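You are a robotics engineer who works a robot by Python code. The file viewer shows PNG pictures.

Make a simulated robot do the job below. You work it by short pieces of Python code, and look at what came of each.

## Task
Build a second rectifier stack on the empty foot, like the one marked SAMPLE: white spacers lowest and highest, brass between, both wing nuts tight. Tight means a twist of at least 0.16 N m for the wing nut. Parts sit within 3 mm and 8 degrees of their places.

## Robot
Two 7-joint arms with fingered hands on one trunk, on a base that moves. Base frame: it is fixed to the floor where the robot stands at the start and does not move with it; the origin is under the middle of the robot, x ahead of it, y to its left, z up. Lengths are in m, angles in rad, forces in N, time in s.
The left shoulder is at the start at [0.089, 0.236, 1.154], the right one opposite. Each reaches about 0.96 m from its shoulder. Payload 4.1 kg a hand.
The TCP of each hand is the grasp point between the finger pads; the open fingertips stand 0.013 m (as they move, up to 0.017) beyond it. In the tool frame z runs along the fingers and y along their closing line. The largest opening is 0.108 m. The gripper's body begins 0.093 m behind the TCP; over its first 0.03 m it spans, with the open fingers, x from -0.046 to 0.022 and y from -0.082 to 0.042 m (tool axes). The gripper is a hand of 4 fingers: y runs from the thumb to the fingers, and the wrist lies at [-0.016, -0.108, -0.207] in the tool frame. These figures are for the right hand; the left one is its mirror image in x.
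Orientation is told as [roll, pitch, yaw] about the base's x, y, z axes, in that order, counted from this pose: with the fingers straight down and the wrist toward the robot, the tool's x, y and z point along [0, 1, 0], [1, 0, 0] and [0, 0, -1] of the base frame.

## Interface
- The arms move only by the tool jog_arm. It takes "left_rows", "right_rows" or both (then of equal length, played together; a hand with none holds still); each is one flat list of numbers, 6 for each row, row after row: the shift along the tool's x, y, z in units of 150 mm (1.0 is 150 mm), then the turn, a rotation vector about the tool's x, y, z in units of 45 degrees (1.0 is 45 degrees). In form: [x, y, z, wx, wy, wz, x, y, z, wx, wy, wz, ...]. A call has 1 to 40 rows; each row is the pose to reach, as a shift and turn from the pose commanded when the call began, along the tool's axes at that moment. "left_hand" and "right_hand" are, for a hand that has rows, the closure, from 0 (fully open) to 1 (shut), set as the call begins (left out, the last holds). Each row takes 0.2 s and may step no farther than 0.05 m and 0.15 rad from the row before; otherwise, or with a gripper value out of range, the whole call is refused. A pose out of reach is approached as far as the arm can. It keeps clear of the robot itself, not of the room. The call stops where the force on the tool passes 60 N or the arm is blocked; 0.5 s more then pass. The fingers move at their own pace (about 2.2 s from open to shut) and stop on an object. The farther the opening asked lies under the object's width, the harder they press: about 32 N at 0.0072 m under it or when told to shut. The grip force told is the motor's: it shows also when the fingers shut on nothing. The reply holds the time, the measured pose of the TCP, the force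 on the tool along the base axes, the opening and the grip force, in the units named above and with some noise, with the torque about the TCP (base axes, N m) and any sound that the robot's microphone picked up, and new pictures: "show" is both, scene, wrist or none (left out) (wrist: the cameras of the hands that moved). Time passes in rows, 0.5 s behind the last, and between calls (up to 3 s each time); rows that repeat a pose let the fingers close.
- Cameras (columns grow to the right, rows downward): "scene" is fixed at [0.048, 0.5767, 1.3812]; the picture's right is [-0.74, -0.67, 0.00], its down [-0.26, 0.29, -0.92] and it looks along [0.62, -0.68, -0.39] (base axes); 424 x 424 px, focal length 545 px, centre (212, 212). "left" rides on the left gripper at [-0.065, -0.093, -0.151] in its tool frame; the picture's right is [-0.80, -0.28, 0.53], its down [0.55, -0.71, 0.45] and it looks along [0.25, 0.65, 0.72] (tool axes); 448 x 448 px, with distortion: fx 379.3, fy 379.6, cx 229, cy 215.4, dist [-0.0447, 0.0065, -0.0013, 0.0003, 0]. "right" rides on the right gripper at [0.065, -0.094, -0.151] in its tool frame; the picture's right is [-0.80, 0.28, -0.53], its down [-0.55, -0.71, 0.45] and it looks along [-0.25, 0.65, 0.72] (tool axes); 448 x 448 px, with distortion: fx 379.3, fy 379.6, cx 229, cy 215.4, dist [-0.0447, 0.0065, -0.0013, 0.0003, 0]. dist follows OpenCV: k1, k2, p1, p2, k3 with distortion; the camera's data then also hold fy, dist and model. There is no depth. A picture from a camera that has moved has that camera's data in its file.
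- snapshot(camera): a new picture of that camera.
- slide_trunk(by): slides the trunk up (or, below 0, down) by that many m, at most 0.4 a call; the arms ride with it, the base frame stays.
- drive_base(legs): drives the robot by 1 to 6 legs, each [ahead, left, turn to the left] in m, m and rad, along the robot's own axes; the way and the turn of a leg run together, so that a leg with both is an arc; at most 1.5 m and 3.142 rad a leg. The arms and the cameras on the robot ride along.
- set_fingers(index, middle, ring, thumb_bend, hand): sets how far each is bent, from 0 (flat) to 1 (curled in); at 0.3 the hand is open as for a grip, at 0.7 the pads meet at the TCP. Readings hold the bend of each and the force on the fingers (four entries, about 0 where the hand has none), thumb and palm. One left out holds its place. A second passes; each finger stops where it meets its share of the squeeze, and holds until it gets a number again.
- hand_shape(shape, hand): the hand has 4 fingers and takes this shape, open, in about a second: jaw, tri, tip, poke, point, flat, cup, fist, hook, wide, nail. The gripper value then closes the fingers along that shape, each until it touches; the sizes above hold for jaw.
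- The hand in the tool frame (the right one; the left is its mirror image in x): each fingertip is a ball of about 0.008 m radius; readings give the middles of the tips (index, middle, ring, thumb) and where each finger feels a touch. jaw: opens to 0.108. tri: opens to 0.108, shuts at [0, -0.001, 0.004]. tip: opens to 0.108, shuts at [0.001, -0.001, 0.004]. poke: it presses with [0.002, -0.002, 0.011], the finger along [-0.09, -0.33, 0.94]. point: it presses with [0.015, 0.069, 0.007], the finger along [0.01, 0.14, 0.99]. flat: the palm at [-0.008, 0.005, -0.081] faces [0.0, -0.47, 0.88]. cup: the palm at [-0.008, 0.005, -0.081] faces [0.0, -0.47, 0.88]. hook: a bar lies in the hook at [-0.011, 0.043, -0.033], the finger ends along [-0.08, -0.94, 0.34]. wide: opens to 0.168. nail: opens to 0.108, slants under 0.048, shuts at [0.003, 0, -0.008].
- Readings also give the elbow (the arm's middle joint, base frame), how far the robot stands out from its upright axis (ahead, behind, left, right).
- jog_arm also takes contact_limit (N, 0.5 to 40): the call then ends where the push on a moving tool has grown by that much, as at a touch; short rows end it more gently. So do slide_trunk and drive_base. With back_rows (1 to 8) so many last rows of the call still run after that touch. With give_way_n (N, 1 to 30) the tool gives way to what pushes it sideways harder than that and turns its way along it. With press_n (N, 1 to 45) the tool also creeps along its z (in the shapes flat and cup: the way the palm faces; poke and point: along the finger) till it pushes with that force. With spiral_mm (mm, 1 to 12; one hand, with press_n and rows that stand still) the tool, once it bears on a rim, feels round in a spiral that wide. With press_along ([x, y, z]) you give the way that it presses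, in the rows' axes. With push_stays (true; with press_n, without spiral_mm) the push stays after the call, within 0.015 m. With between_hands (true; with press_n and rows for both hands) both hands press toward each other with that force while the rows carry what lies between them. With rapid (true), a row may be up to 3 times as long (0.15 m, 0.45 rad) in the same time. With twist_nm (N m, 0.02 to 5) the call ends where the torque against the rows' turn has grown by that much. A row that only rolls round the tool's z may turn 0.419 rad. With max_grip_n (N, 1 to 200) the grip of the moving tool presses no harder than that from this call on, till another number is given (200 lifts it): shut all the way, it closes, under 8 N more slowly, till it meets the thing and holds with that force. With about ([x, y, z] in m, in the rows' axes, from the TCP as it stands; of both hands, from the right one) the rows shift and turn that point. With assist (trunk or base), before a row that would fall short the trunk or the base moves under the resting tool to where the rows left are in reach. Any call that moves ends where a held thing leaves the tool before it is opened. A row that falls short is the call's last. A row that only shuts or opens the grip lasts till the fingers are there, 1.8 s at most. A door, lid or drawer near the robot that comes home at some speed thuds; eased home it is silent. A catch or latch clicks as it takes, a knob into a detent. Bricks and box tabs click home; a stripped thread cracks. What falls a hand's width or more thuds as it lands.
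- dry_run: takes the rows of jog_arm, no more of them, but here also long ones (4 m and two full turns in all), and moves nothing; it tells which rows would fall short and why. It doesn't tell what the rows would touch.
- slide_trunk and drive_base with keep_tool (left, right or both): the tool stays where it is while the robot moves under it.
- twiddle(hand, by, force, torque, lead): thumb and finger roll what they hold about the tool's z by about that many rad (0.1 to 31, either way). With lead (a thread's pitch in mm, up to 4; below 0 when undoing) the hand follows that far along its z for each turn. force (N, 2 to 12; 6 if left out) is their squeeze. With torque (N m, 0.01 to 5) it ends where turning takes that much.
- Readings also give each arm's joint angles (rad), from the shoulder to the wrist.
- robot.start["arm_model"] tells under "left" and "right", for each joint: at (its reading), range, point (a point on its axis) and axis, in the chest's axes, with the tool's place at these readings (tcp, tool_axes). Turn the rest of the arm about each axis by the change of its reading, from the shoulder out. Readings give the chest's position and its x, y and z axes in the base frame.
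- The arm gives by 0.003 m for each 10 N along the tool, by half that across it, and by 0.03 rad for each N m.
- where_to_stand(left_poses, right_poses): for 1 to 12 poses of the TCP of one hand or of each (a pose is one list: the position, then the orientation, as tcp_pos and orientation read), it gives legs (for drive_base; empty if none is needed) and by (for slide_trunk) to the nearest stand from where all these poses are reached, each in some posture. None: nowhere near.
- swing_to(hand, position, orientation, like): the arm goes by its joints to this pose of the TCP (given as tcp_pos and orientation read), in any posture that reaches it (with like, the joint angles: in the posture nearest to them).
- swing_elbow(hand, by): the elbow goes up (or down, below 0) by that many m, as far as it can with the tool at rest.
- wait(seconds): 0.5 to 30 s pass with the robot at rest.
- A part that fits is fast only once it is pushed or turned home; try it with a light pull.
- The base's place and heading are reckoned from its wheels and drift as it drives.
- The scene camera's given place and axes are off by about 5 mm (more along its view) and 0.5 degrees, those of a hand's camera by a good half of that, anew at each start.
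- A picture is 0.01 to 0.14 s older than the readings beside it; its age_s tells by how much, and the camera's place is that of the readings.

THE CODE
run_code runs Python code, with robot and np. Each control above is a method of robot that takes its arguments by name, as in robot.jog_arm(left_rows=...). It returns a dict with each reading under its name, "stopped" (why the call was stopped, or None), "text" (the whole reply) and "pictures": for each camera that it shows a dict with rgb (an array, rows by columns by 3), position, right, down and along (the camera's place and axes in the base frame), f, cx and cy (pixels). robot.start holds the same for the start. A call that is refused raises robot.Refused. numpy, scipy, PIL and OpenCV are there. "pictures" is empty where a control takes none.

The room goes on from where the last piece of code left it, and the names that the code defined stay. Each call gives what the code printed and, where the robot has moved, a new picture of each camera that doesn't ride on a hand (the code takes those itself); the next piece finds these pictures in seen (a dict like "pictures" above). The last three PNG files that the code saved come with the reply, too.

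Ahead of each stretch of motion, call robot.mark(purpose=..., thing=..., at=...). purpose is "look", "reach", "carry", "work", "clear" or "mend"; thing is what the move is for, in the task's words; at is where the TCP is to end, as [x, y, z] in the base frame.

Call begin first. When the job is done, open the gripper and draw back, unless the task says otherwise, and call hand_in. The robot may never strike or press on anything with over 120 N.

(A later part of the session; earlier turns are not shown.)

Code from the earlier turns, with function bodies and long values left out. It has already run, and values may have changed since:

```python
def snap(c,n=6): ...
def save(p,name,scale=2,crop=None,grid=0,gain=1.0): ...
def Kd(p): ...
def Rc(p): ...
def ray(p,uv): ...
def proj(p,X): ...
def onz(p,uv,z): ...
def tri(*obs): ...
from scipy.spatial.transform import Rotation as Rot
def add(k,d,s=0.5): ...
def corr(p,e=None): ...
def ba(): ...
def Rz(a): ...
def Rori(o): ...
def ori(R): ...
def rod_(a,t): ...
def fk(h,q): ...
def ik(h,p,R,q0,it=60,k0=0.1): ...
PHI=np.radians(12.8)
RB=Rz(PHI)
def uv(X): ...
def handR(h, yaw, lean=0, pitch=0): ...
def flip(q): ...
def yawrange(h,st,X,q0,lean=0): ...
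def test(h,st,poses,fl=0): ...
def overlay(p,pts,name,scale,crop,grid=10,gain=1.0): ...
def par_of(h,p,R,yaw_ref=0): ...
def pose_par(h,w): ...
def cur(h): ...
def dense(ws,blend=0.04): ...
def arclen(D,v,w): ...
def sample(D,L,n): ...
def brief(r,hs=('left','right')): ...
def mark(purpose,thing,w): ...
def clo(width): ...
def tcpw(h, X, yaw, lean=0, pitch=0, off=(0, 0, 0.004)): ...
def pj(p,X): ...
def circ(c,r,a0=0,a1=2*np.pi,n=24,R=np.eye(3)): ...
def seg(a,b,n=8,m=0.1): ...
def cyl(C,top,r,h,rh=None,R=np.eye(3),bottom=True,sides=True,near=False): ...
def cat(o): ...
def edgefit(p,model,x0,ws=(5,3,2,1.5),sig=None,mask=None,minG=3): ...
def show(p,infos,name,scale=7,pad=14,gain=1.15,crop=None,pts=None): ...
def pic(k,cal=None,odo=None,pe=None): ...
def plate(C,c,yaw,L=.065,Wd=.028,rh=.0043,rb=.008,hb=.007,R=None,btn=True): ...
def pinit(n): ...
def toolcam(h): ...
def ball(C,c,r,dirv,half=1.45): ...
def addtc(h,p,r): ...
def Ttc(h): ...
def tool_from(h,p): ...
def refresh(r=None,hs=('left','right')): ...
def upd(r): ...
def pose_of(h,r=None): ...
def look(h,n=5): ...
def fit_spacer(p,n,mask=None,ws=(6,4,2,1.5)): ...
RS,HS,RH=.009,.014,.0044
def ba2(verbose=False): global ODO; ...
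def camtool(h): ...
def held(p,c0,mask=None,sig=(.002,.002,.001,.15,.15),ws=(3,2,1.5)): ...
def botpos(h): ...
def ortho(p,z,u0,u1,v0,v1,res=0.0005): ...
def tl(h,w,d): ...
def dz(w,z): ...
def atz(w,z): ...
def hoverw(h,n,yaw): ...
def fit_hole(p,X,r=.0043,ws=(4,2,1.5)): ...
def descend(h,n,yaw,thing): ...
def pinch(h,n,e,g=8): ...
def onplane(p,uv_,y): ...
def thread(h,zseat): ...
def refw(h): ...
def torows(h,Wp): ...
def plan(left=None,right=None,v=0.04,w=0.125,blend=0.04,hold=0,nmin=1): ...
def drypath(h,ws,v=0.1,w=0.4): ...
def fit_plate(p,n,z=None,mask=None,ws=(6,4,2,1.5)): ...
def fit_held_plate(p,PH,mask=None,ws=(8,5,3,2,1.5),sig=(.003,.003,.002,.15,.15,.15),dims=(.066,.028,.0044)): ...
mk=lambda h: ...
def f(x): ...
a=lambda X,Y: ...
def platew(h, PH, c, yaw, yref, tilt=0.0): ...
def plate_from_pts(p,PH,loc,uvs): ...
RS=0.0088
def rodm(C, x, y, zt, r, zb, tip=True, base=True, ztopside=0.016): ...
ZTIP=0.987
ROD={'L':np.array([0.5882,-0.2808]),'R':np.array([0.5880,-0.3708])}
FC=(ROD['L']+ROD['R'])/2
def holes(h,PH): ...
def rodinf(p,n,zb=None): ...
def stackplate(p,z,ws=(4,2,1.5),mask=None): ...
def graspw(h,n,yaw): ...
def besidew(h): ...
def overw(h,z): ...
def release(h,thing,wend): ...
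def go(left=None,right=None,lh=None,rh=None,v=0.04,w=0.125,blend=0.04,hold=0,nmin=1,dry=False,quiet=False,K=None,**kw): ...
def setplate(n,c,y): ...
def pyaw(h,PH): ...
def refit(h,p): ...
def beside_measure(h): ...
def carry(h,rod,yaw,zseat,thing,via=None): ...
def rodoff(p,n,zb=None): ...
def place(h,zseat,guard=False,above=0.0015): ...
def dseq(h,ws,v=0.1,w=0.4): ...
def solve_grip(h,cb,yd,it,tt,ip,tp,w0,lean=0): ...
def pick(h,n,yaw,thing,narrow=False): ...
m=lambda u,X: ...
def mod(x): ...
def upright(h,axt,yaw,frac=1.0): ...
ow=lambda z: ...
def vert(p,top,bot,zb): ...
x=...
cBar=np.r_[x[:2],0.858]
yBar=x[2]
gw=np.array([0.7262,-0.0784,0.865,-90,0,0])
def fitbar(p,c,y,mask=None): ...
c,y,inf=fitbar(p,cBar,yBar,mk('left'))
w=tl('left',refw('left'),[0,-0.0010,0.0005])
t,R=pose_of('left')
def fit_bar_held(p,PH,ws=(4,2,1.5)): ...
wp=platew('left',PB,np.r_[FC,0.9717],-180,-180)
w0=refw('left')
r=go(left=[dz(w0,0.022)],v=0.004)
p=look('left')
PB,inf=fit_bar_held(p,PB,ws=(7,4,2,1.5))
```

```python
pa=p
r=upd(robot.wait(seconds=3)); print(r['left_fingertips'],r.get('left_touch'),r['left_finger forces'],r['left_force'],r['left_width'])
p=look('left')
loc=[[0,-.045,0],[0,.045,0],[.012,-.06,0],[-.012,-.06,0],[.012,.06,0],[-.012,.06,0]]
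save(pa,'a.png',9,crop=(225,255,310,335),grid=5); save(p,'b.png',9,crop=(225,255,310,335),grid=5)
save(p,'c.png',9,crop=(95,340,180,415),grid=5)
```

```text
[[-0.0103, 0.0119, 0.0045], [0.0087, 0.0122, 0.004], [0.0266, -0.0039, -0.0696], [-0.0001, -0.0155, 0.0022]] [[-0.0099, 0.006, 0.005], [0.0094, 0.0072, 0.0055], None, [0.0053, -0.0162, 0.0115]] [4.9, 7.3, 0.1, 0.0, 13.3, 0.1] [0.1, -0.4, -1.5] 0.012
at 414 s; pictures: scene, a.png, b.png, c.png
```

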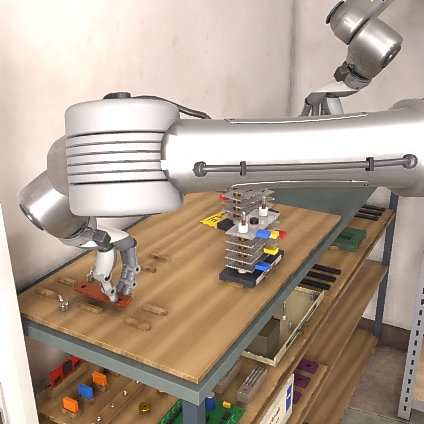

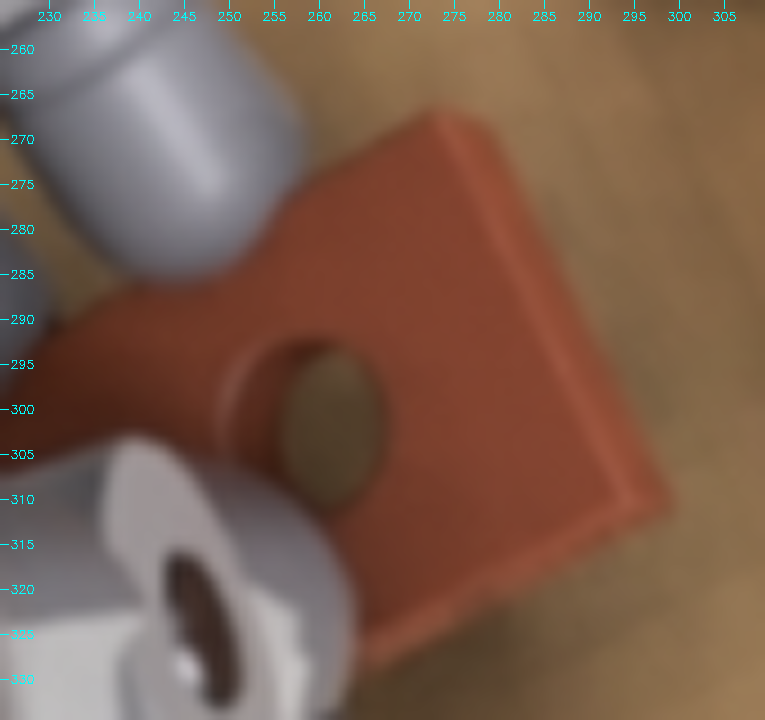

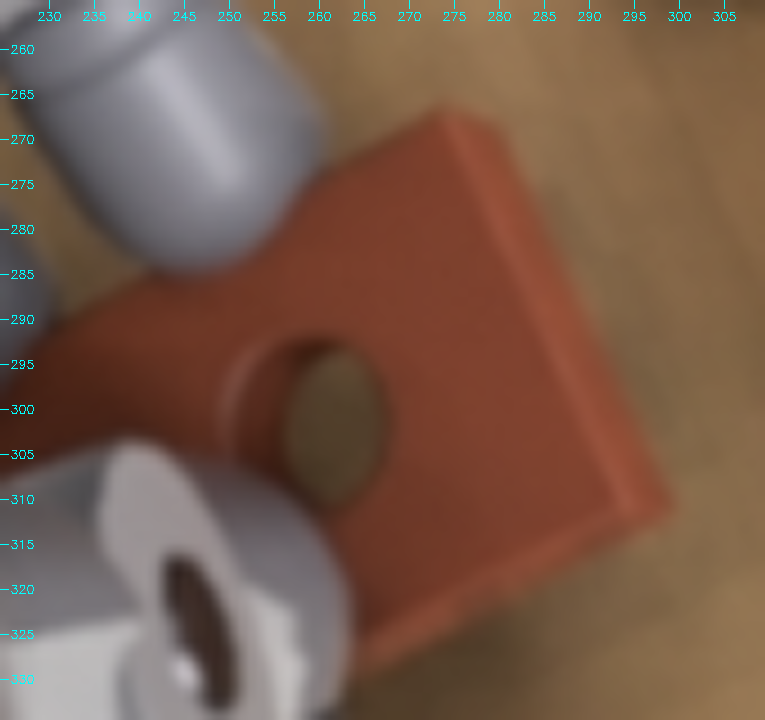

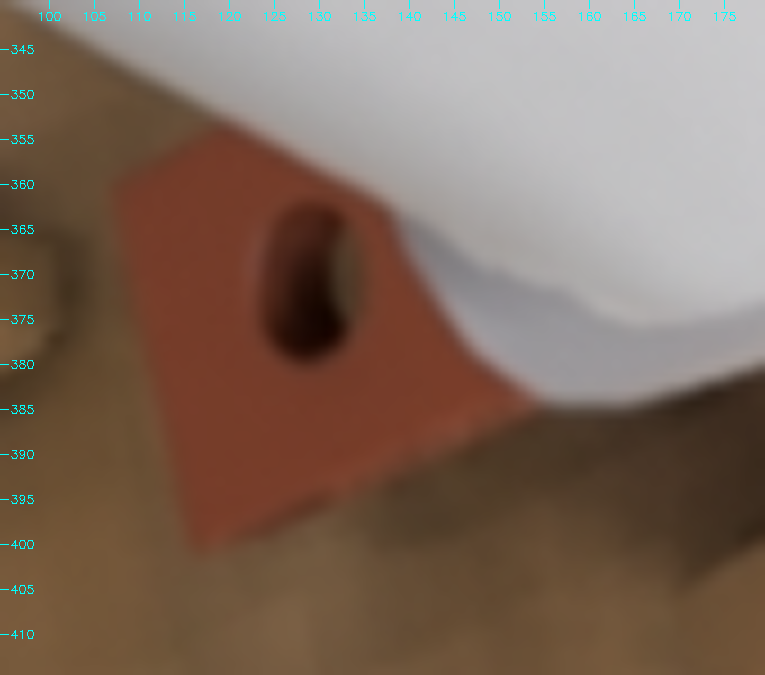

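```python
t,R=p['tool']; PB0=dict(c=np.array([0.036,-0.003,0.008]),R=R.T@Rz(yBar))
PB=plate_from_pts(p,PB0,loc,[(258.3,301.5),(128.6,371),(273.5,266.5),(294.5,310),(106.7,360.3),(116,401)])
def fit_bar_held(p,PH,ws=(2,1.5)):
    t,R=p['tool']; c0=t+R@PH['c']; Rp=R@PH['R']
    def RR(x): return Rp@Rot.from_rotvec(x[3:]).as_matrix()
    def mod(x):
        Rm=RR(x); cc=c0+x[:3]; out=[circ(cc+Rm@[0,s*.045,0],.0044,n=24,R=Rm) for s in(-1,1)]
        for a,b,n in (((1,1),(1,-1),(1,0,0)),((-1,1),(-1,-1),(-1,0,0)),((1,1),(-1,1),(0,1,0)),((1,-1),(-1,-1),(0,-1,0))):
            A=cc+Rm@[a[0]*.012,a[1]*.06,0]; B=cc+Rm@[b[0]*.012,b[1]*.06,0]; n=np.array(n,float)
            vis=(p['position']-(c0+Rp@(n*[.012,.06,0])))@(Rp@n)>0
            if vis: A=A-0.008*Rm[:,2]; B=B-0.008*Rm[:,2]
            out.append(seg(A,B,50 if n[0] else 10))
        return out
    msk=lambda u,X:((u[:,0]>266)|((u[:,0]>247)&(u[:,1]>289)&(u[:,1]<305)))|((u[:,0]<148)&(u[:,1]>353+0.6*(u[:,0]-117)))
    x,inf=edgefit(p,mod,np.zeros(6),ws=ws,sig=np.array([.002,.002,.001,.1,.05,.1]),mask=msk)
    Rn=RR(x); print('bar shift',x[:3]*1000,'rot',np.degrees(x[3:]),'normal',uv(Rn[:,2]),'med',round(inf['med'],2),inf['n'])
    return dict(c=R.T@(c0+x[:3]-t),R=R.T@Rn),inf
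print(PB['c']*1000,uv(R@PB['R'][:,2]))
PB,inf=fit_bar_held(p,PB); show(p,[inf],'a.png',4,crop=(80,220,320,420)); print(PB['c']*1000)
for k in (0,1,3): print(k,(PB['R'].T@(np.array(r['left_touch'][k])-PB['c'])*1000).round(1),(PB['R'].T@(np.array(r['left_fingertips'][k])-PB['c'])*1000).round(1))
PBa,infa=fit_bar_held(pa,PB,ws=(4,2,1.5))
print(platew('left',PB,np.r_[FC,0.9717],-180,-180))
```

```text
res [-0.1 -0.   0.4 -0.2  0.1 -0.8 -0.   0.7 -0.2 -0.  -0.2  0.3  0.3 -0.1 -0.8]
[36.9484 -2.5334 10.3939] [0.0494 0.2383 0.9699]
bar shift [ 0.5956 -0.5606 -1.191 ] rot [0.7596 0.9118 0.0101] normal [0.0353 0.2237 0.974 ] med 0.21 66
[37.4093 -1.8578 11.5849]
0 [ 11.7 -46.9   3.2] [ 17.5 -46.9   2.4]
1 [ 11.7 -27.5   3. ] [ 16.9 -28.    3.4]
3 [-12.2 -32.9   2.2] [ -9.2 -38.4  11. ]
bar shift [0.0611 0.8154 0.0835] rot [ 0.6308 -1.9208  0.9321] normal [0.0257 0.2568 0.9661] med 0.23 68
[   0.5817   -0.2884    0.9814 -176.9056   -1.8178  -12.7779]
at 414 s; pictures: a.png
```

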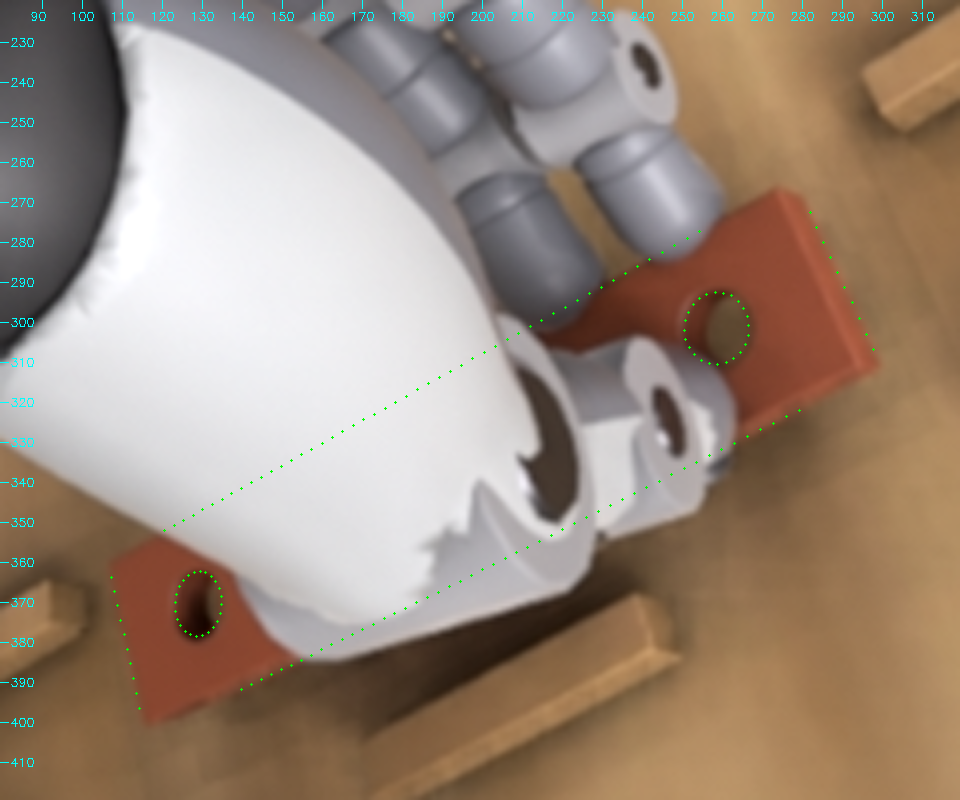

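```python
PB['c']=PB['c']-0.0015*(PB['c']-np.array([-0.065,-0.093,-0.151]))/np.linalg.norm(PB['c']-np.array([-0.065,-0.093,-0.151]))
aim=FC+np.array([-0.001,-0.0005])
w0=refw('left'); pre=platew('left',PB,np.r_[aim+[0.0,0.0],ZTIP+0.008+0.013],-180,-180); print(pre)
m1=w0+(pre-w0)*0.22; m1[:3]=[0.715,-0.095,0.95]
m2=w0+(pre-w0)*0.8; m2[:3]=[0.655,-0.21,1.03]
m3=pre.copy(); m3[:3]+=[0.012,0.015,0.012]
drypath('left',[m1,m2,m3,pre,dz(pre,-0.036)])
r=go(left=[m1,m2,m3,pre],v=0.02,w=0.09,blend=0.03); print(r['left_fingertips'],r.get('left_touch'),r['left_finger forces'])
p=look('left'); PBp=PB; PB,inf=fit_bar_held(p,PB,ws=(4,2,1.5)); show(p,[inf,rodinf(p,'L',0.964),rodinf(p,'R',0.964)],'a.png',4,crop=(80,220,330,440)); print(holes('left',PB),holes('left',PBp))
ps=snap('scene',1); save(ps,'b.png',8,crop=(205,165,300,250))
```

```text
[   0.5804   -0.2896    1.0165 -176.9056   -1.8178  -12.7779]
7 every row is in reach
t 419.3 stopped None
  left [   0.5787   -0.2899    1.0166 -176.8558   -2.0456  -12.7048] F [0.9, -0.4, 0.1] T [0.03, -0.02, -0.02] w 0.0115 g 13.9 q [1.686, 0.646, -1.41, 1.869, 2.169, -1.395, -1.616]
[[-0.0091, 0.0107, 0.004], [0.0087, 0.0122, 0.004], [0.0266, -0.0039, -0.0696], [-0.0001, -0.0155, 0.0022]] [[-0.0087, 0.0061, 0.0049], [0.0099, 0.0072, 0.006], None, [0.0051, -0.0163, 0.0104]] [4.5, 7.4, 0.0, 0.0, 12.5, 0.1]
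bar shift [-0.4045 -0.9503 -1.3945] rot [ 0.3933 -1.3317 -0.2524] normal [0.0243 0.0109 0.9996] med 0.3 67
[array([-3.1, -1.7, 19.4]), array([-3.3, -1.7, 20.4])] [array([-2.7, -0.8, 21.1]), array([-2.5, -0.8, 21.5])]
at 419 s; pictures: scene, a.png, b.png
```

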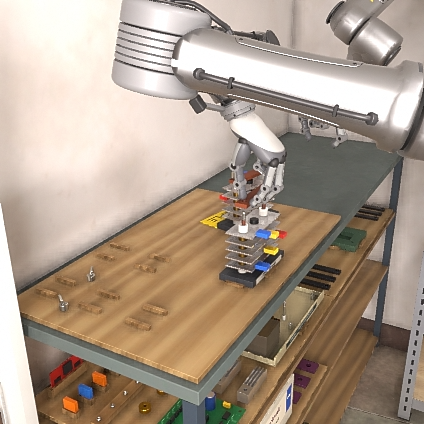

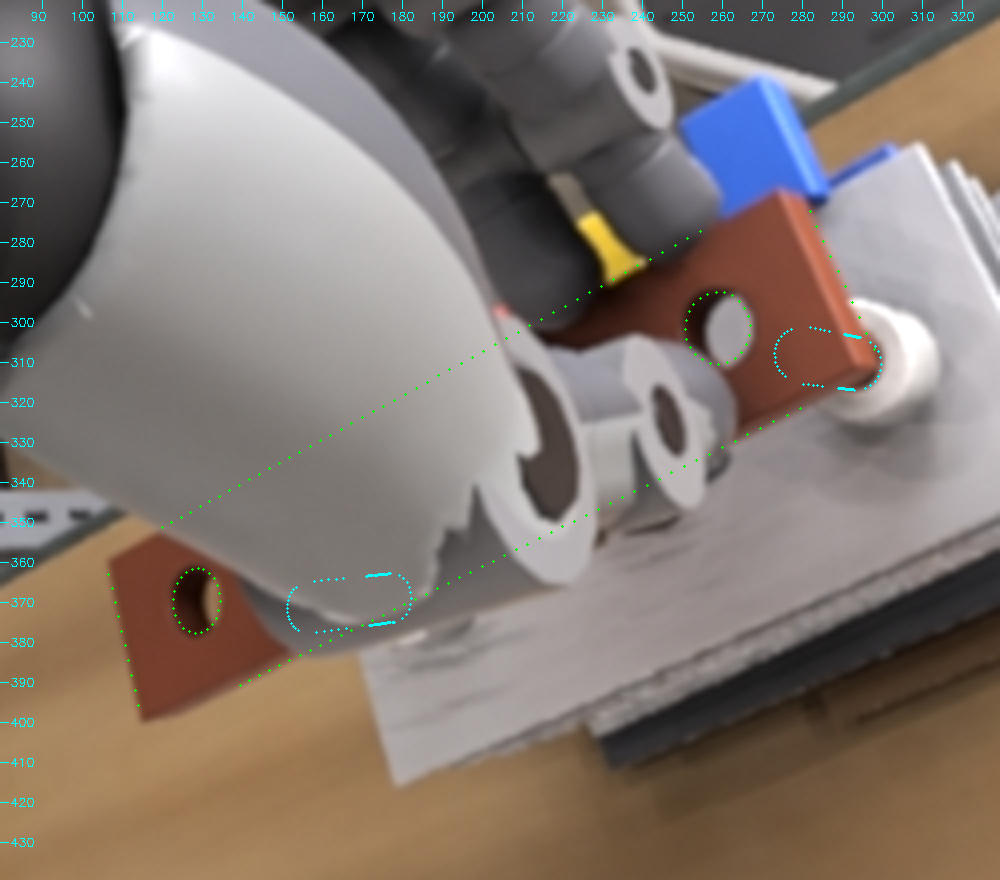

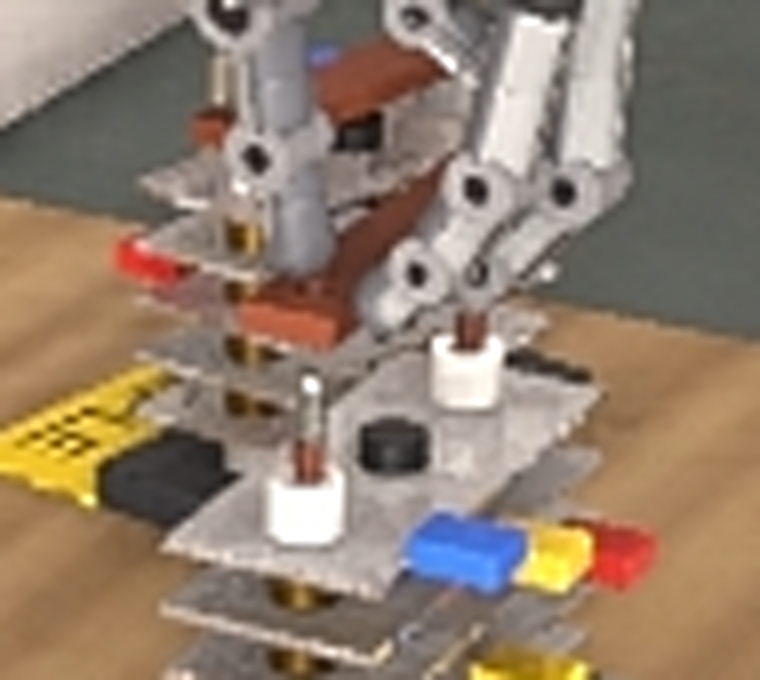

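```python
mskP=lambda u,X:((u[:,0]>300)&(u[:,1]>250))|((u[:,1]>386-0.42*(u[:,0]-165))&(u[:,0]>160)&(u[:,1]>330))
xp,infp=edgefit(p,lambda x:plate(p['position'],x[:3],x[3],.066,.028,.0044,btn=False)[:4],np.r_[RB@np.r_[FC,0.9487],PHI],ws=(5,3,2,1.5),mask=mskP,sig=np.array([.003,.003,.0005,.01])); print('plate',uv(xp[:3])-np.r_[FC,0.9487],np.degrees(xp[3]-PHI),infp['med'],infp['n'])
xs,infs=edgefit(p,lambda x:cyl(p['position'],np.r_[x,0.9637],RS,0.015,RH),(RB@np.r_[ROD['L'],0])[:2],ws=(4,2,1.5),mask=lambda u,X:(u[:,0]>302)|(u[:,1]>321)); print('spacer',uv(np.r_[xs,0])[:2]-ROD['L'],infs['med'],infs['n'])
infs['col']=(255,0,0); show(p,[infp,infs],'a.png',4,crop=(140,230,380,440))
print(refw('left')-cur('left'))
# scene camera: near end of the bar against the left rod
t,R=p['tool']; 
for n,X in (('rodL',RB@np.r_[ROD['L'],ZTIP]),('rodL0',RB@np.r_[ROD['L'],0.9637]),('holeN',t+R@(PB['c']+PB['R']@[0,-.045,0])),('c1',t+R@(PB['c']+PB['R']@[.012,-.06,0])),('c2',t+R@(PB['c']+PB['R']@[-.012,-.06,0]))): print(n,pj(ps,X))
save(ps,'b.png',16,crop=(228,190,272,238),grid=4)
```

```text
plate [-0.002  -0.0003  0.0003] -0.12966207549412065 0.05464514798982151 25
spacer [-0.001  -0.0007] 0.15397429046929134 27
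[ 0.0006  0.0001 -0.0001 -0.0199  0.0911 -0.0292]
rodL [[236.3475 210.2868]]
rodL0 [[236.1281 221.7762]]
holeN [[238.4759 200.557 ]]
c1 [[240.6584 204.427 ]]
c2 [[228.8812 202.2619]]
at 419 s; pictures: a.png, b.png
```

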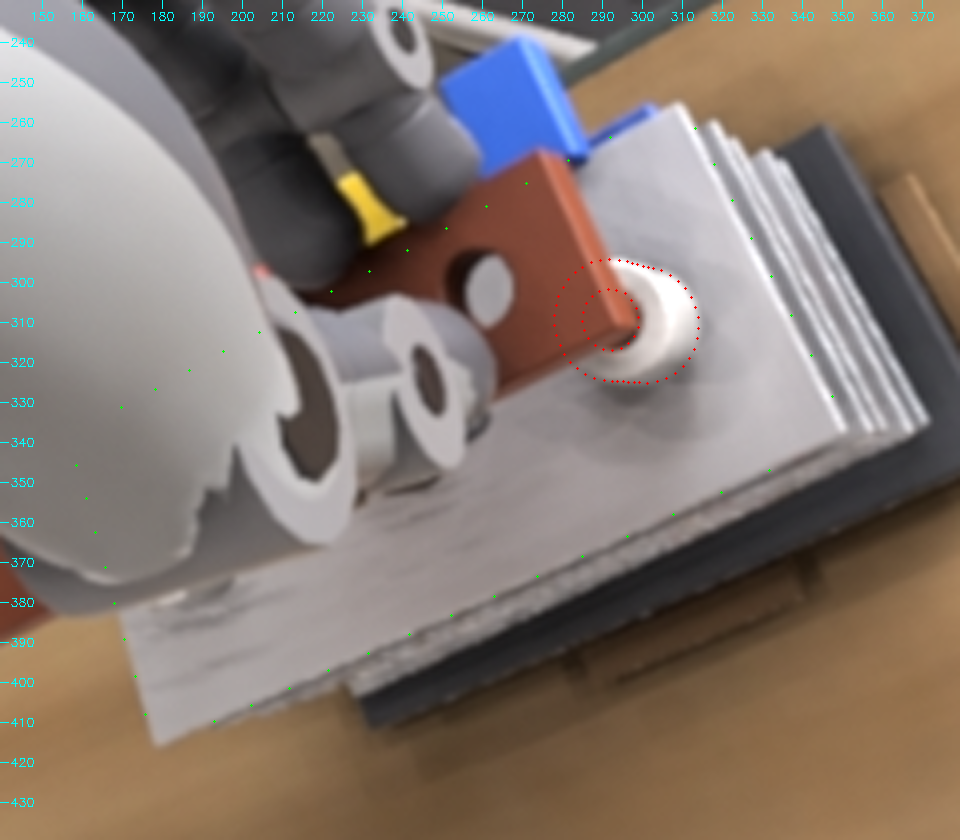

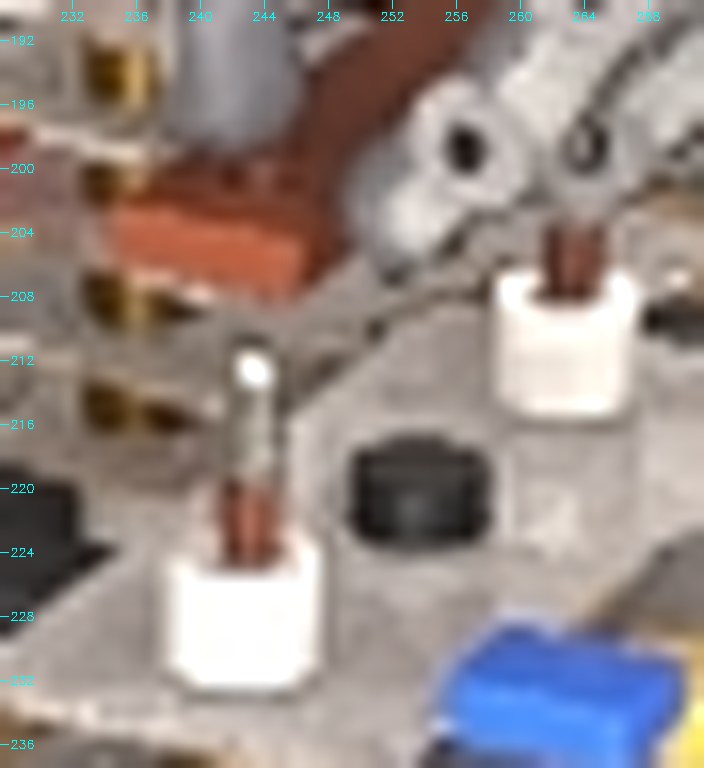

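```python
w=refw('left'); w[0]+=0.0012; w[1]+=0.0006; w[4]+=0.4; w[5]-=0.5
r=go(left=[dz(w,-0.004),dz(w,-0.010)],v=0.004,blend=0.002); print(r.get('left_touch'),r['left_finger forces'])
p=look('left'); PB,inf=fit_bar_held(p,PB,ws=(2,1.5)); print(holes('left',PB))
xp,infp=edgefit(p,lambda x:plate(p['position'],x[:3],x[3],.066,.028,.0044,btn=False)[:4],np.r_[RB@np.r_[FC,0.9487],PHI],ws=(5,3,2,1.5),mask=mskP,sig=np.array([.003,.003,.0005,.01])); print('plate',uv(xp[:3])-np.r_[FC,0.9487],np.degrees(xp[3]-PHI),infp['med'],infp['n'])
show(p,[inf,infp,rodinf(p,'L',0.964),rodinf(p,'R',0.964)],'a.png',4,crop=(90,230,350,440))
ps=snap('scene',1); save(ps,'b.png',16,crop=(228,190,272,238),grid=4)
```

```text
t 420.8 stopped None
  left [   0.5811   -0.2886    1.0064 -176.8722   -1.4111  -13.4682] F [0.1, -0.1, 0.4] T [0.0, 0.0, 0.03] w 0.0115 g 14.0 q [1.677, 0.637, -1.424, 1.874, 2.14, -1.388, -1.607]
[[-0.0093, 0.0055, 0.0051], [0.0087, 0.0068, 0.0057], None, [0.0057, -0.0161, 0.0111]] [4.6, 7.4, 0.1, 0.0, 12.6, 0.1]
bar shift [-0.0995 -0.466  -0.7283] rot [0.1953 0.536  0.0604] normal [0.0023 0.0025 1.    ] med 0.2 67
[array([-0.9, -0.6,  8.5]), array([-0.9, -0.6,  8.7])]
plate [-0.0014 -0.0002  0.0002] -0.13598729819601596 0.06906553107022834 24
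at 421 s; pictures: scene, a.png, b.png
```

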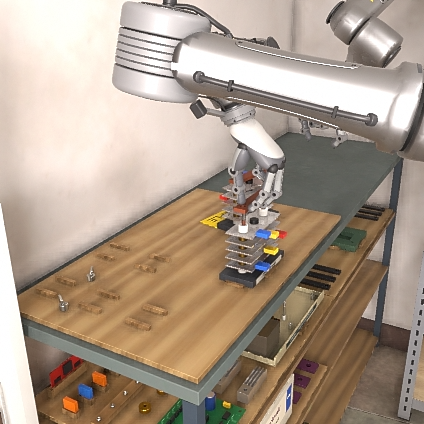

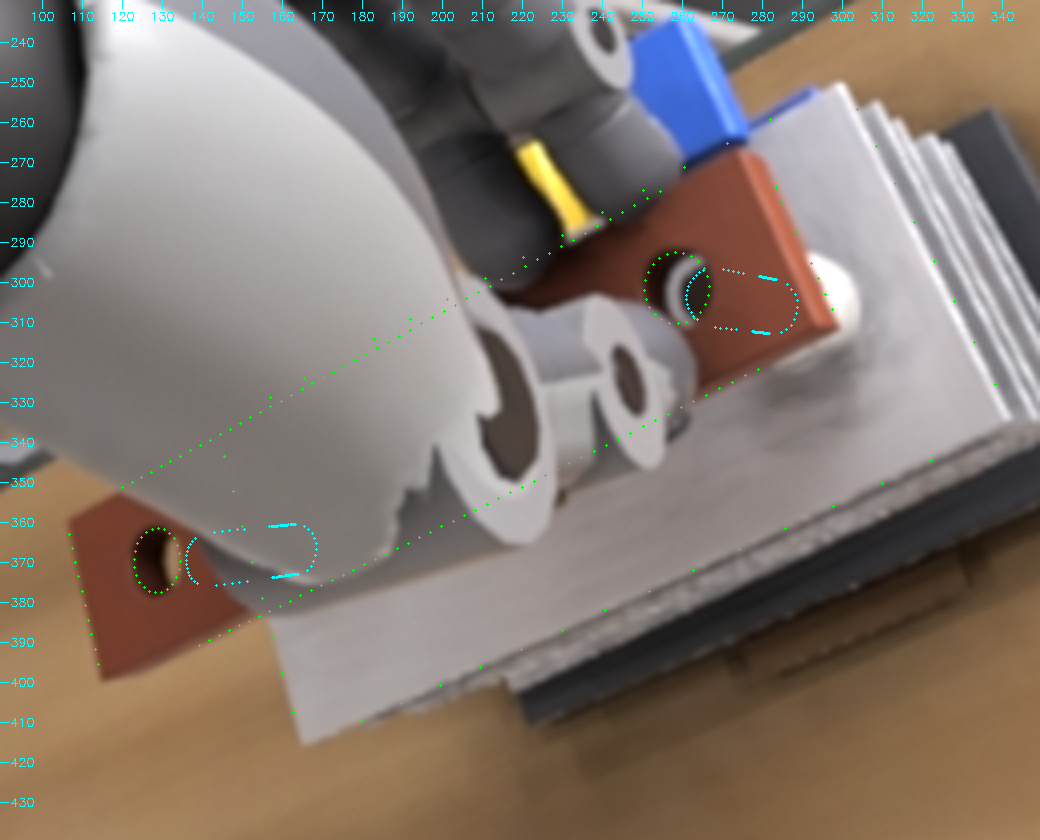

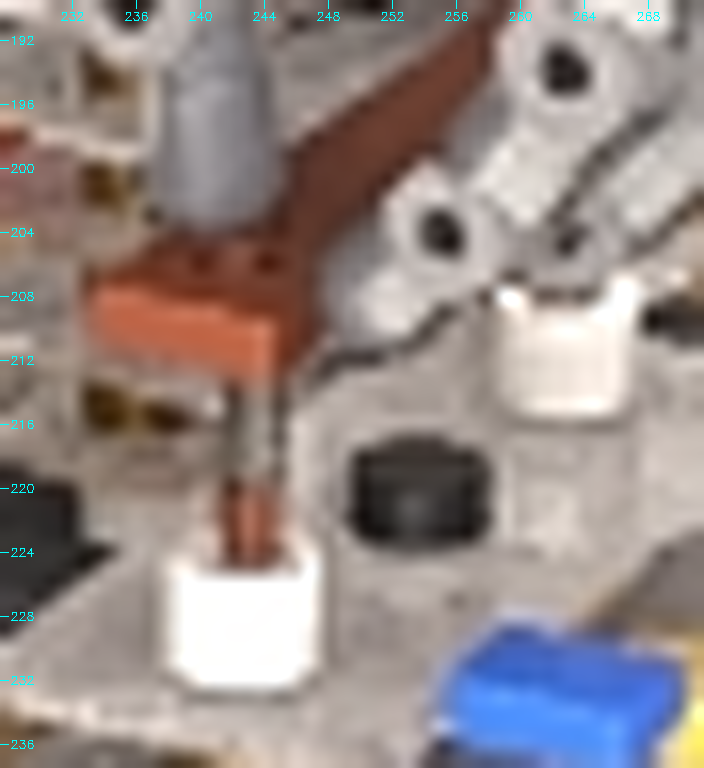

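```python
w=refw('left'); w[0]-=0.0005; w[1]+=0.0002
r=go(left=[dz(w,-0.001),dz(w,-0.014)],v=0.002,blend=0.001,contact_limit=2.5); print(r.get('left_touch'),r['left_finger forces'])
p=look('left'); PB,inf=fit_bar_held(p,PB,ws=(4,2,1.5)); print(holes('left',PB))
show(p,[inf,rodinf(p,'L',0.964),rodinf(p,'R',0.964)],'a.png',4,crop=(90,230,350,440))
ps=snap('scene',1); save(ps,'b.png',16,crop=(228,190,272,238),grid=4)
```

```text
t 422.3 stopped stopped in row 5 (left hand): the force on the tool changed by as much as was asked; the commanded pose now lies on the row's line, as far along as the tool got
  left [   0.579    -0.2876    1.0029 -176.9548   -1.3485  -13.4626] F [-0.1, 0.0, -0.1] T [0.0, -0.02, 0.05] w 0.0116 g 13.9 q [1.67, 0.639, -1.426, 1.88, 2.131, -1.382, -1.606]
[[-0.0096, 0.0063, 0.0052], [0.0096, 0.0074, 0.0047], None, [0.0061, -0.0168, 0.011]] [4.6, 7.7, 0.0, 0.0, 13.0, 0.0]
bar shift [-0.1696 -0.0551  0.6219] rot [1.0633 0.2154 0.0976] normal [-0.0013  0.02    0.9998] med 0.27 67
[array([-3.3,  0.3,  4.8]), array([-3.2,  0.3,  6.6])]
at 422 s; pictures: scene, a.png, b.png
```

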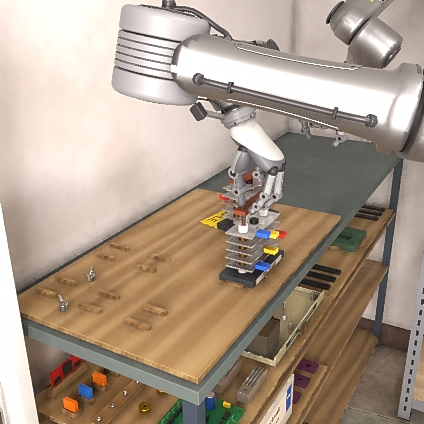

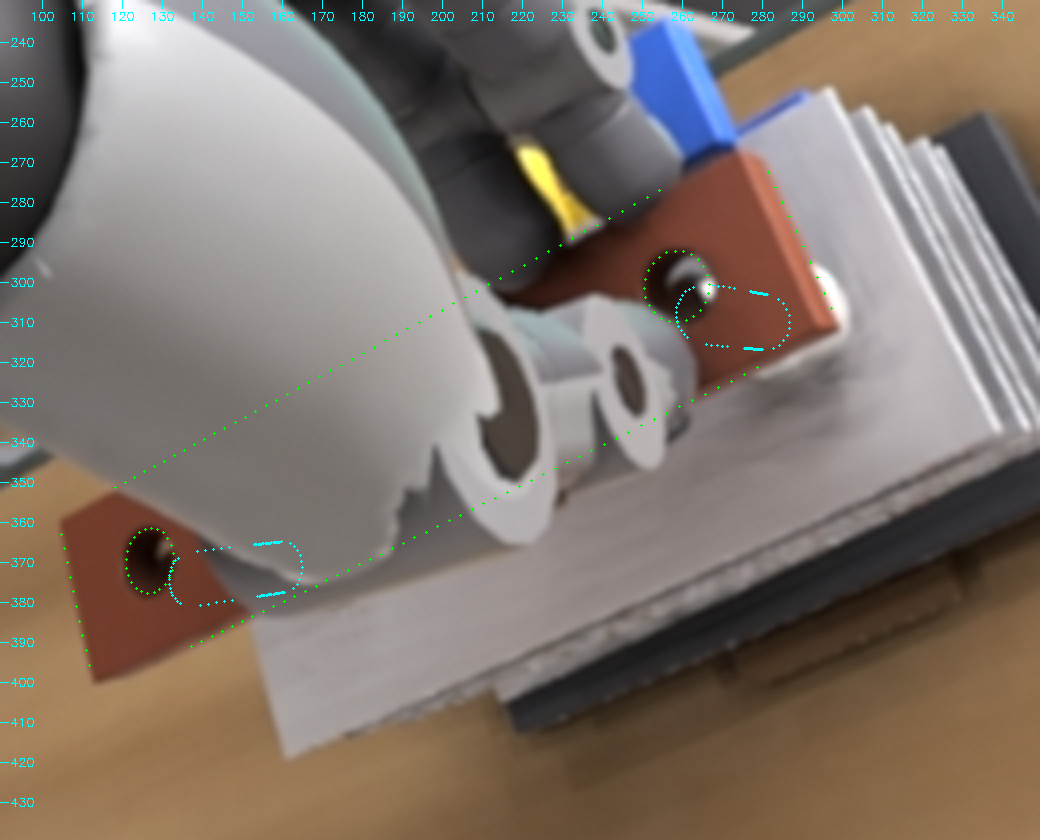

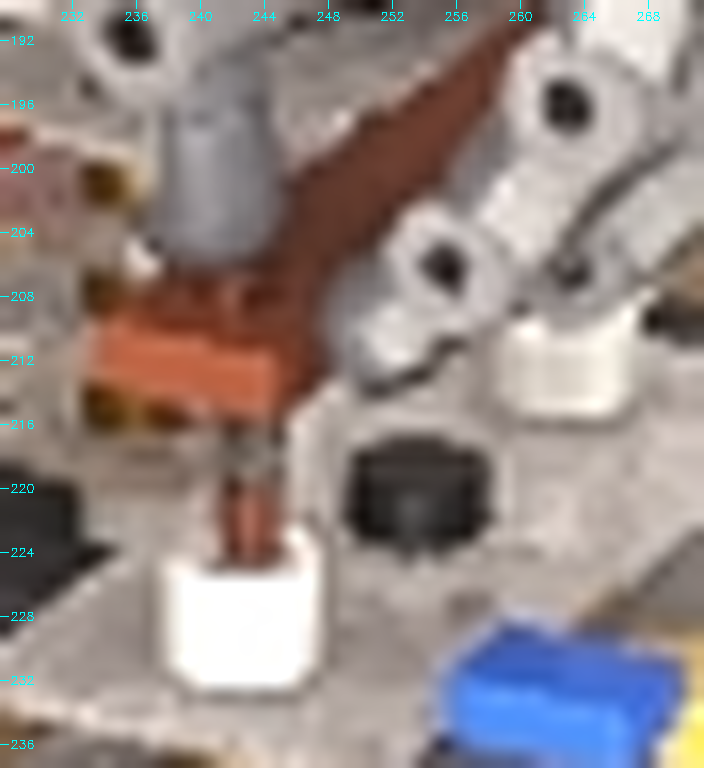

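```python
def rel_bar(p,PB):
    xp,infp=edgefit(p,lambda x:plate(p['position'],x[:3],x[3],.066,.028,.0044,btn=False)[:4],np.r_[RB@np.r_[FC,0.9487],PHI],ws=(8,5,3,2,1.5),mask=mskP,sig=np.array([.004,.004,.002,.01])); print('plate',(uv(xp[:3])-np.r_[FC,0.9487])*1000,np.degrees(xp[3]-PHI),round(infp['med'],2),infp['n'])
    t,R=p['tool']; out=[]; infs=[infp]
    for s in(1,-1):
        rod=xp[:3]+Rz(xp[3])@[0,s*.045,ZTIP-0.9487]; H=t+R@(PB['c']+PB['R']@np.array([0,-s*.045,-0.008]))
        out.append((uv(H-rod)*1000).round(1)); infs.append(dict(u=pj(p,cat([circ(rod,.0028,n=24),circ(rod-[0,0,.0012],.0038,n=24)])[0]),col=(0,255,255)))
        infs.append(dict(u=pj(p,cat([circ(H,.0044,n=24,R=R@PB['R'])])[0]),col=(255,255,0)))
    print('lower mouths - rod tips',out); return infs
infs=rel_bar(p,PB)
show(p,[inf]+infs,'a.png',18,crop=(240,283,282,322),gain=1.8); show(p,[inf]+infs,'b.png',18,crop=(110,350,152,389),gain=1.8)
```

```text
plate [ 2.2751 -0.3177  0.7075] 0.7168631072475788 0.22 19
lower mouths - rod tips [array([-4.9,  0.4, -3.9]), array([-6.2,  0.5, -2.1])]
at 422 s; pictures: a.png, b.png
```

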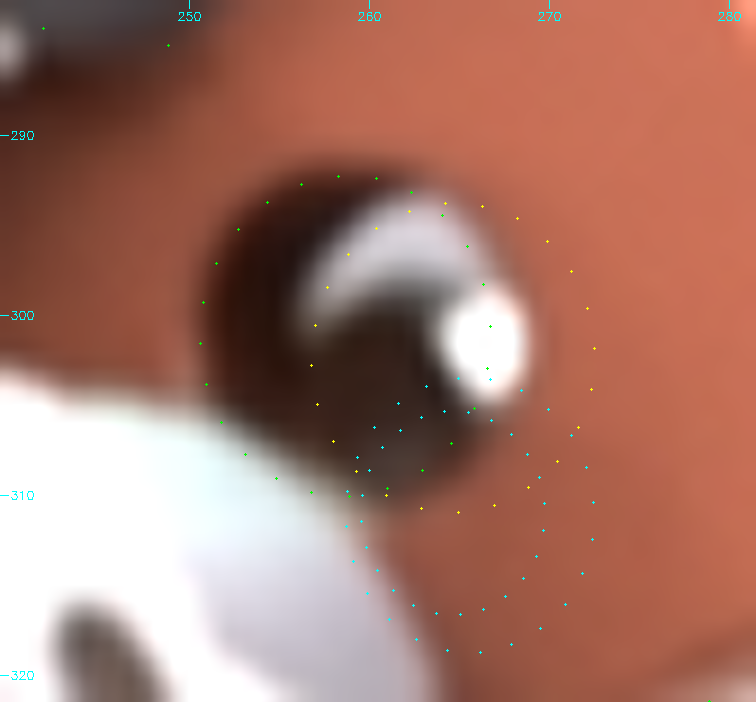

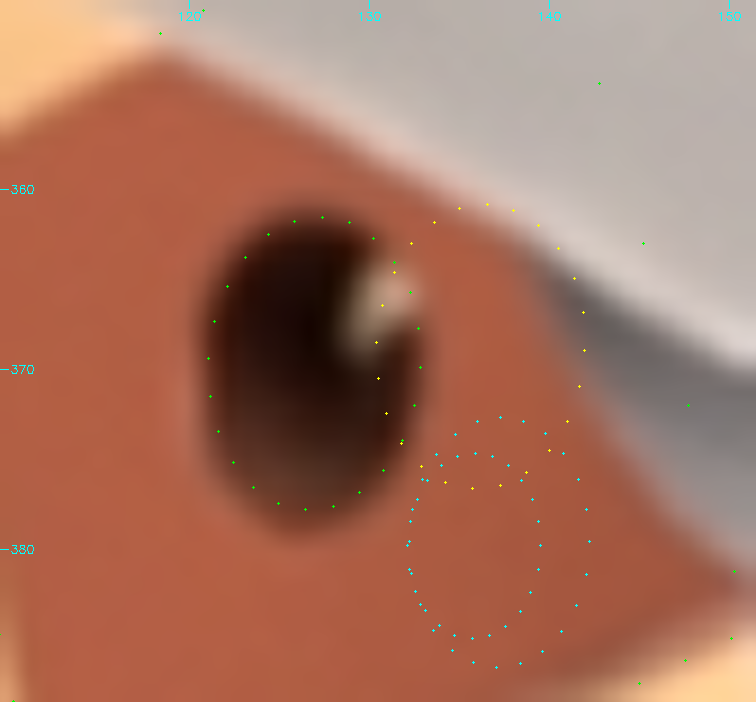

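```python
w=refw('left'); w[0]+=0.0011; w[1]-=0.0001
r=go(left=[dz(w,-0.0005),dz(w,-0.012)],v=0.002,blend=0.0005,contact_limit=3); print(r.get('left_touch'),r['left_finger forces'])
p=look('left'); PB,inf=fit_bar_held(p,PB,ws=(4,2,1.5)); print(holes('left',PB))
show(p,[inf],'a.png',4,crop=(90,230,350,440),gain=1.4)
ps=snap('scene',1); save(ps,'b.png',16,crop=(228,190,272,238),grid=4)
```

```text
t 423.7 stopped stopped in row 4 (left hand): the force on the tool changed by as much as was asked; the commanded pose now lies on the row's line, as far along as the tool got
  left [   0.5824   -0.2888    1.0023 -176.8692   -1.4679  -13.5083] F [0.3, -1.2, -0.1] T [0.01, -0.01, 0.02] w 0.0111 g 13.9 q [1.669, 0.635, -1.424, 1.873, 2.131, -1.386, -1.607]
[[-0.0091, 0.0075, 0.0062], [0.0093, 0.0075, 0.0062], None, [0.0057, -0.0164, 0.0112]] [4.0, 8.2, 0.0, 0.0, 13.1, 0.1]
bar shift [0.1    0.5105 1.2485] rot [-0.797  -0.431   0.1456] normal [0.0053 0.0081 1.    ] med 0.2 68
[array([ 0.2, -0.4,  6.1]), array([ 0.6, -0.4,  6.8])]
at 424 s; pictures: scene, a.png, b.png
```

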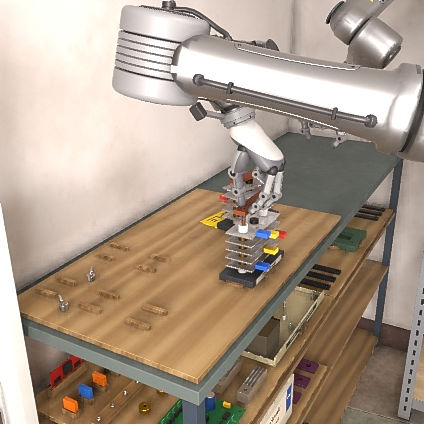

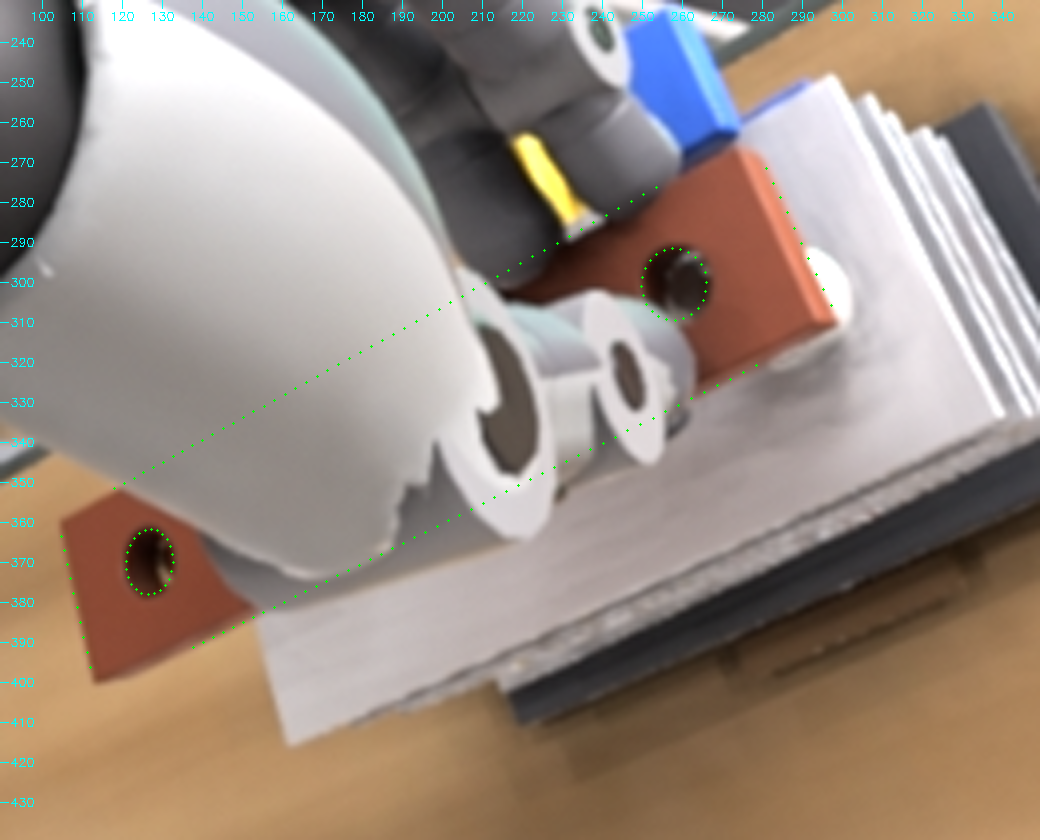

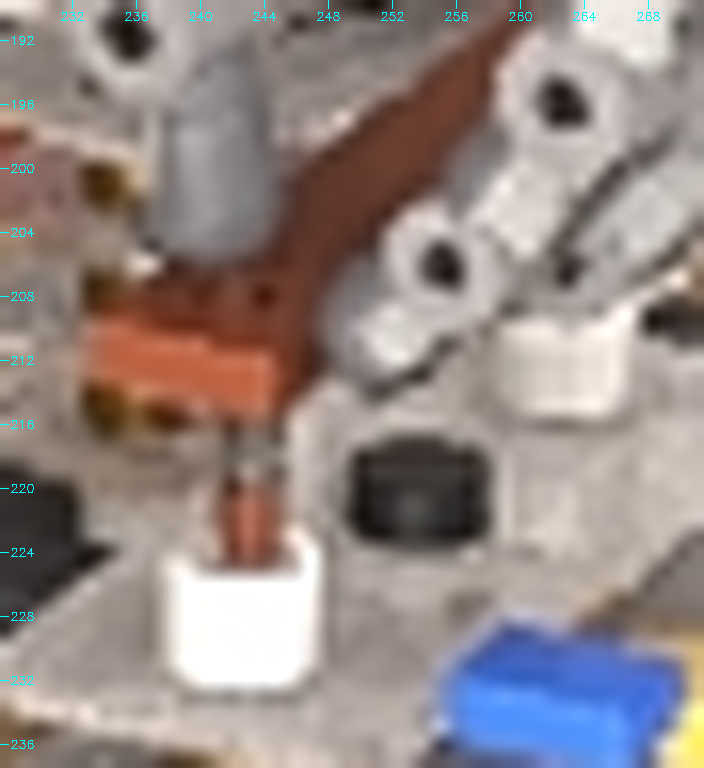

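```python
def barzoom(p,PB,dep=0.002):
    t,R=p['tool']; infs=[]
    for s in(1,-1):
        H=t+R@(PB['c']+PB['R']@np.array([0,-s*.045,-0.008])); Rm=R@PB['R']
        infs.append(dict(u=pj(p,cat([circ(H,.0044,n=24,R=Rm)])[0]),col=(255,255,0)))
        infs.append(dict(u=pj(p,cat([circ(H+[0,0,dep],.0028,n=24)])[0]),col=(0,255,255)))
        infs.append(dict(u=pj(p,cat([circ(H+0.008*Rm[:,2],.0044,n=24,R=Rm)])[0]),col=(0,255,0)))
    show(p,infs,'a.png',18,crop=(240,283,282,322),gain=2.2); show(p,infs,'b.png',18,crop=(110,350,152,389),gain=2.2)
barzoom(p,PB)
print(pj(p,RB@np.r_[ROD['L'],ZTIP]),pj(p,RB@np.r_[ROD['L']+[.001,0],ZTIP]),pj(p,RB@np.r_[ROD['L']+[0,.001],ZTIP]),pj(p,RB@np.r_[ROD['L'],ZTIP+.001]))
```

```text
[[263.2545 300.6981]] [[264.0232 302.4913]] [[264.8856 299.829 ]] [[262.4745 300.5645]]
at 424 s; pictures: a.png, b.png
```

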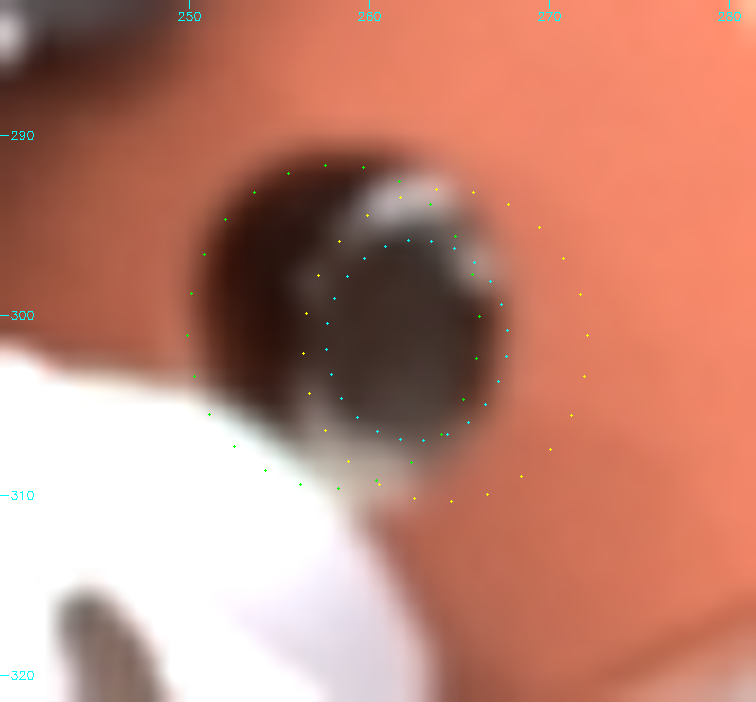

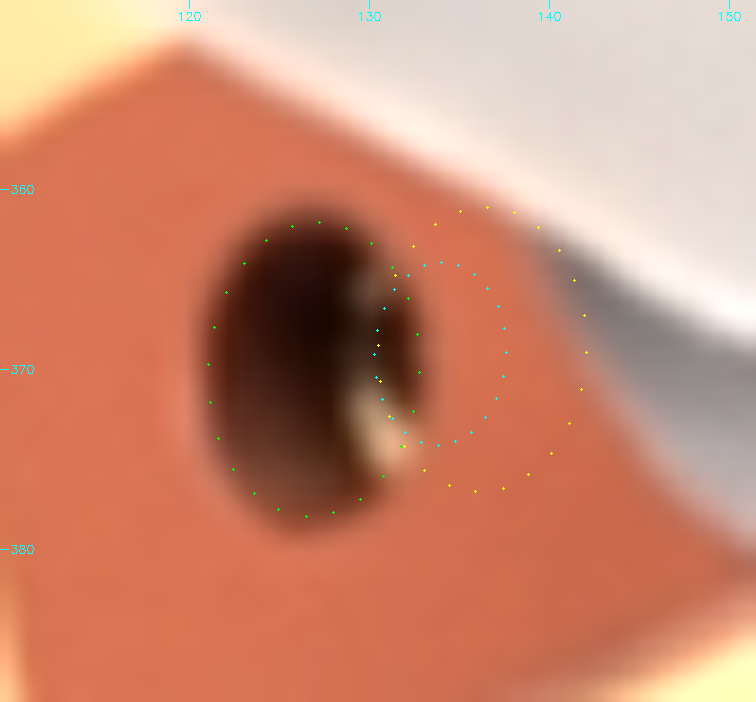

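```python
w=refw('left'); w[1]-=0.0006
r=go(left=[dz(w,-0.0004),dz(w,-0.012)],v=0.002,blend=0.0004,contact_limit=5); print(r.get('left_touch'),r['left_finger forces'])
p=look('left'); PB,inf=fit_bar_held(p,PB,ws=(4,2,1.5)); print(holes('left',PB))
show(p,[inf],'a.png',4,crop=(90,230,350,440),gain=1.4)
ps=snap('scene',1); save(ps,'b.png',16,crop=(228,190,272,238),grid=4)
```

```text
t 425.7 stopped None
  left [   0.5796   -0.2886    0.9911 -176.8637   -1.4341  -13.4686] F [0.6, -0.1, 0.0] T [-0.02, 0.01, -0.01] w 0.0112 g 13.8 q [1.651, 0.627, -1.435, 1.874, 2.108, -1.374, -1.606]
[[-0.0088, 0.0075, 0.0058], [0.0084, 0.0078, 0.0066], None, [0.0058, -0.0154, 0.0111]] [4.5, 7.9, 0.1, 0.1, 13.6, 0.0]
bar shift [-0.3442  0.3571  0.9394] rot [-1.3185  0.6886 -0.1261] normal [-0.006  -0.0154  0.9999] med 0.27 58
[array([-2.7,  0.2, -3.1]), array([-2.5,  0.2, -4.5])]
at 426 s; pictures: scene, a.png, b.png
```

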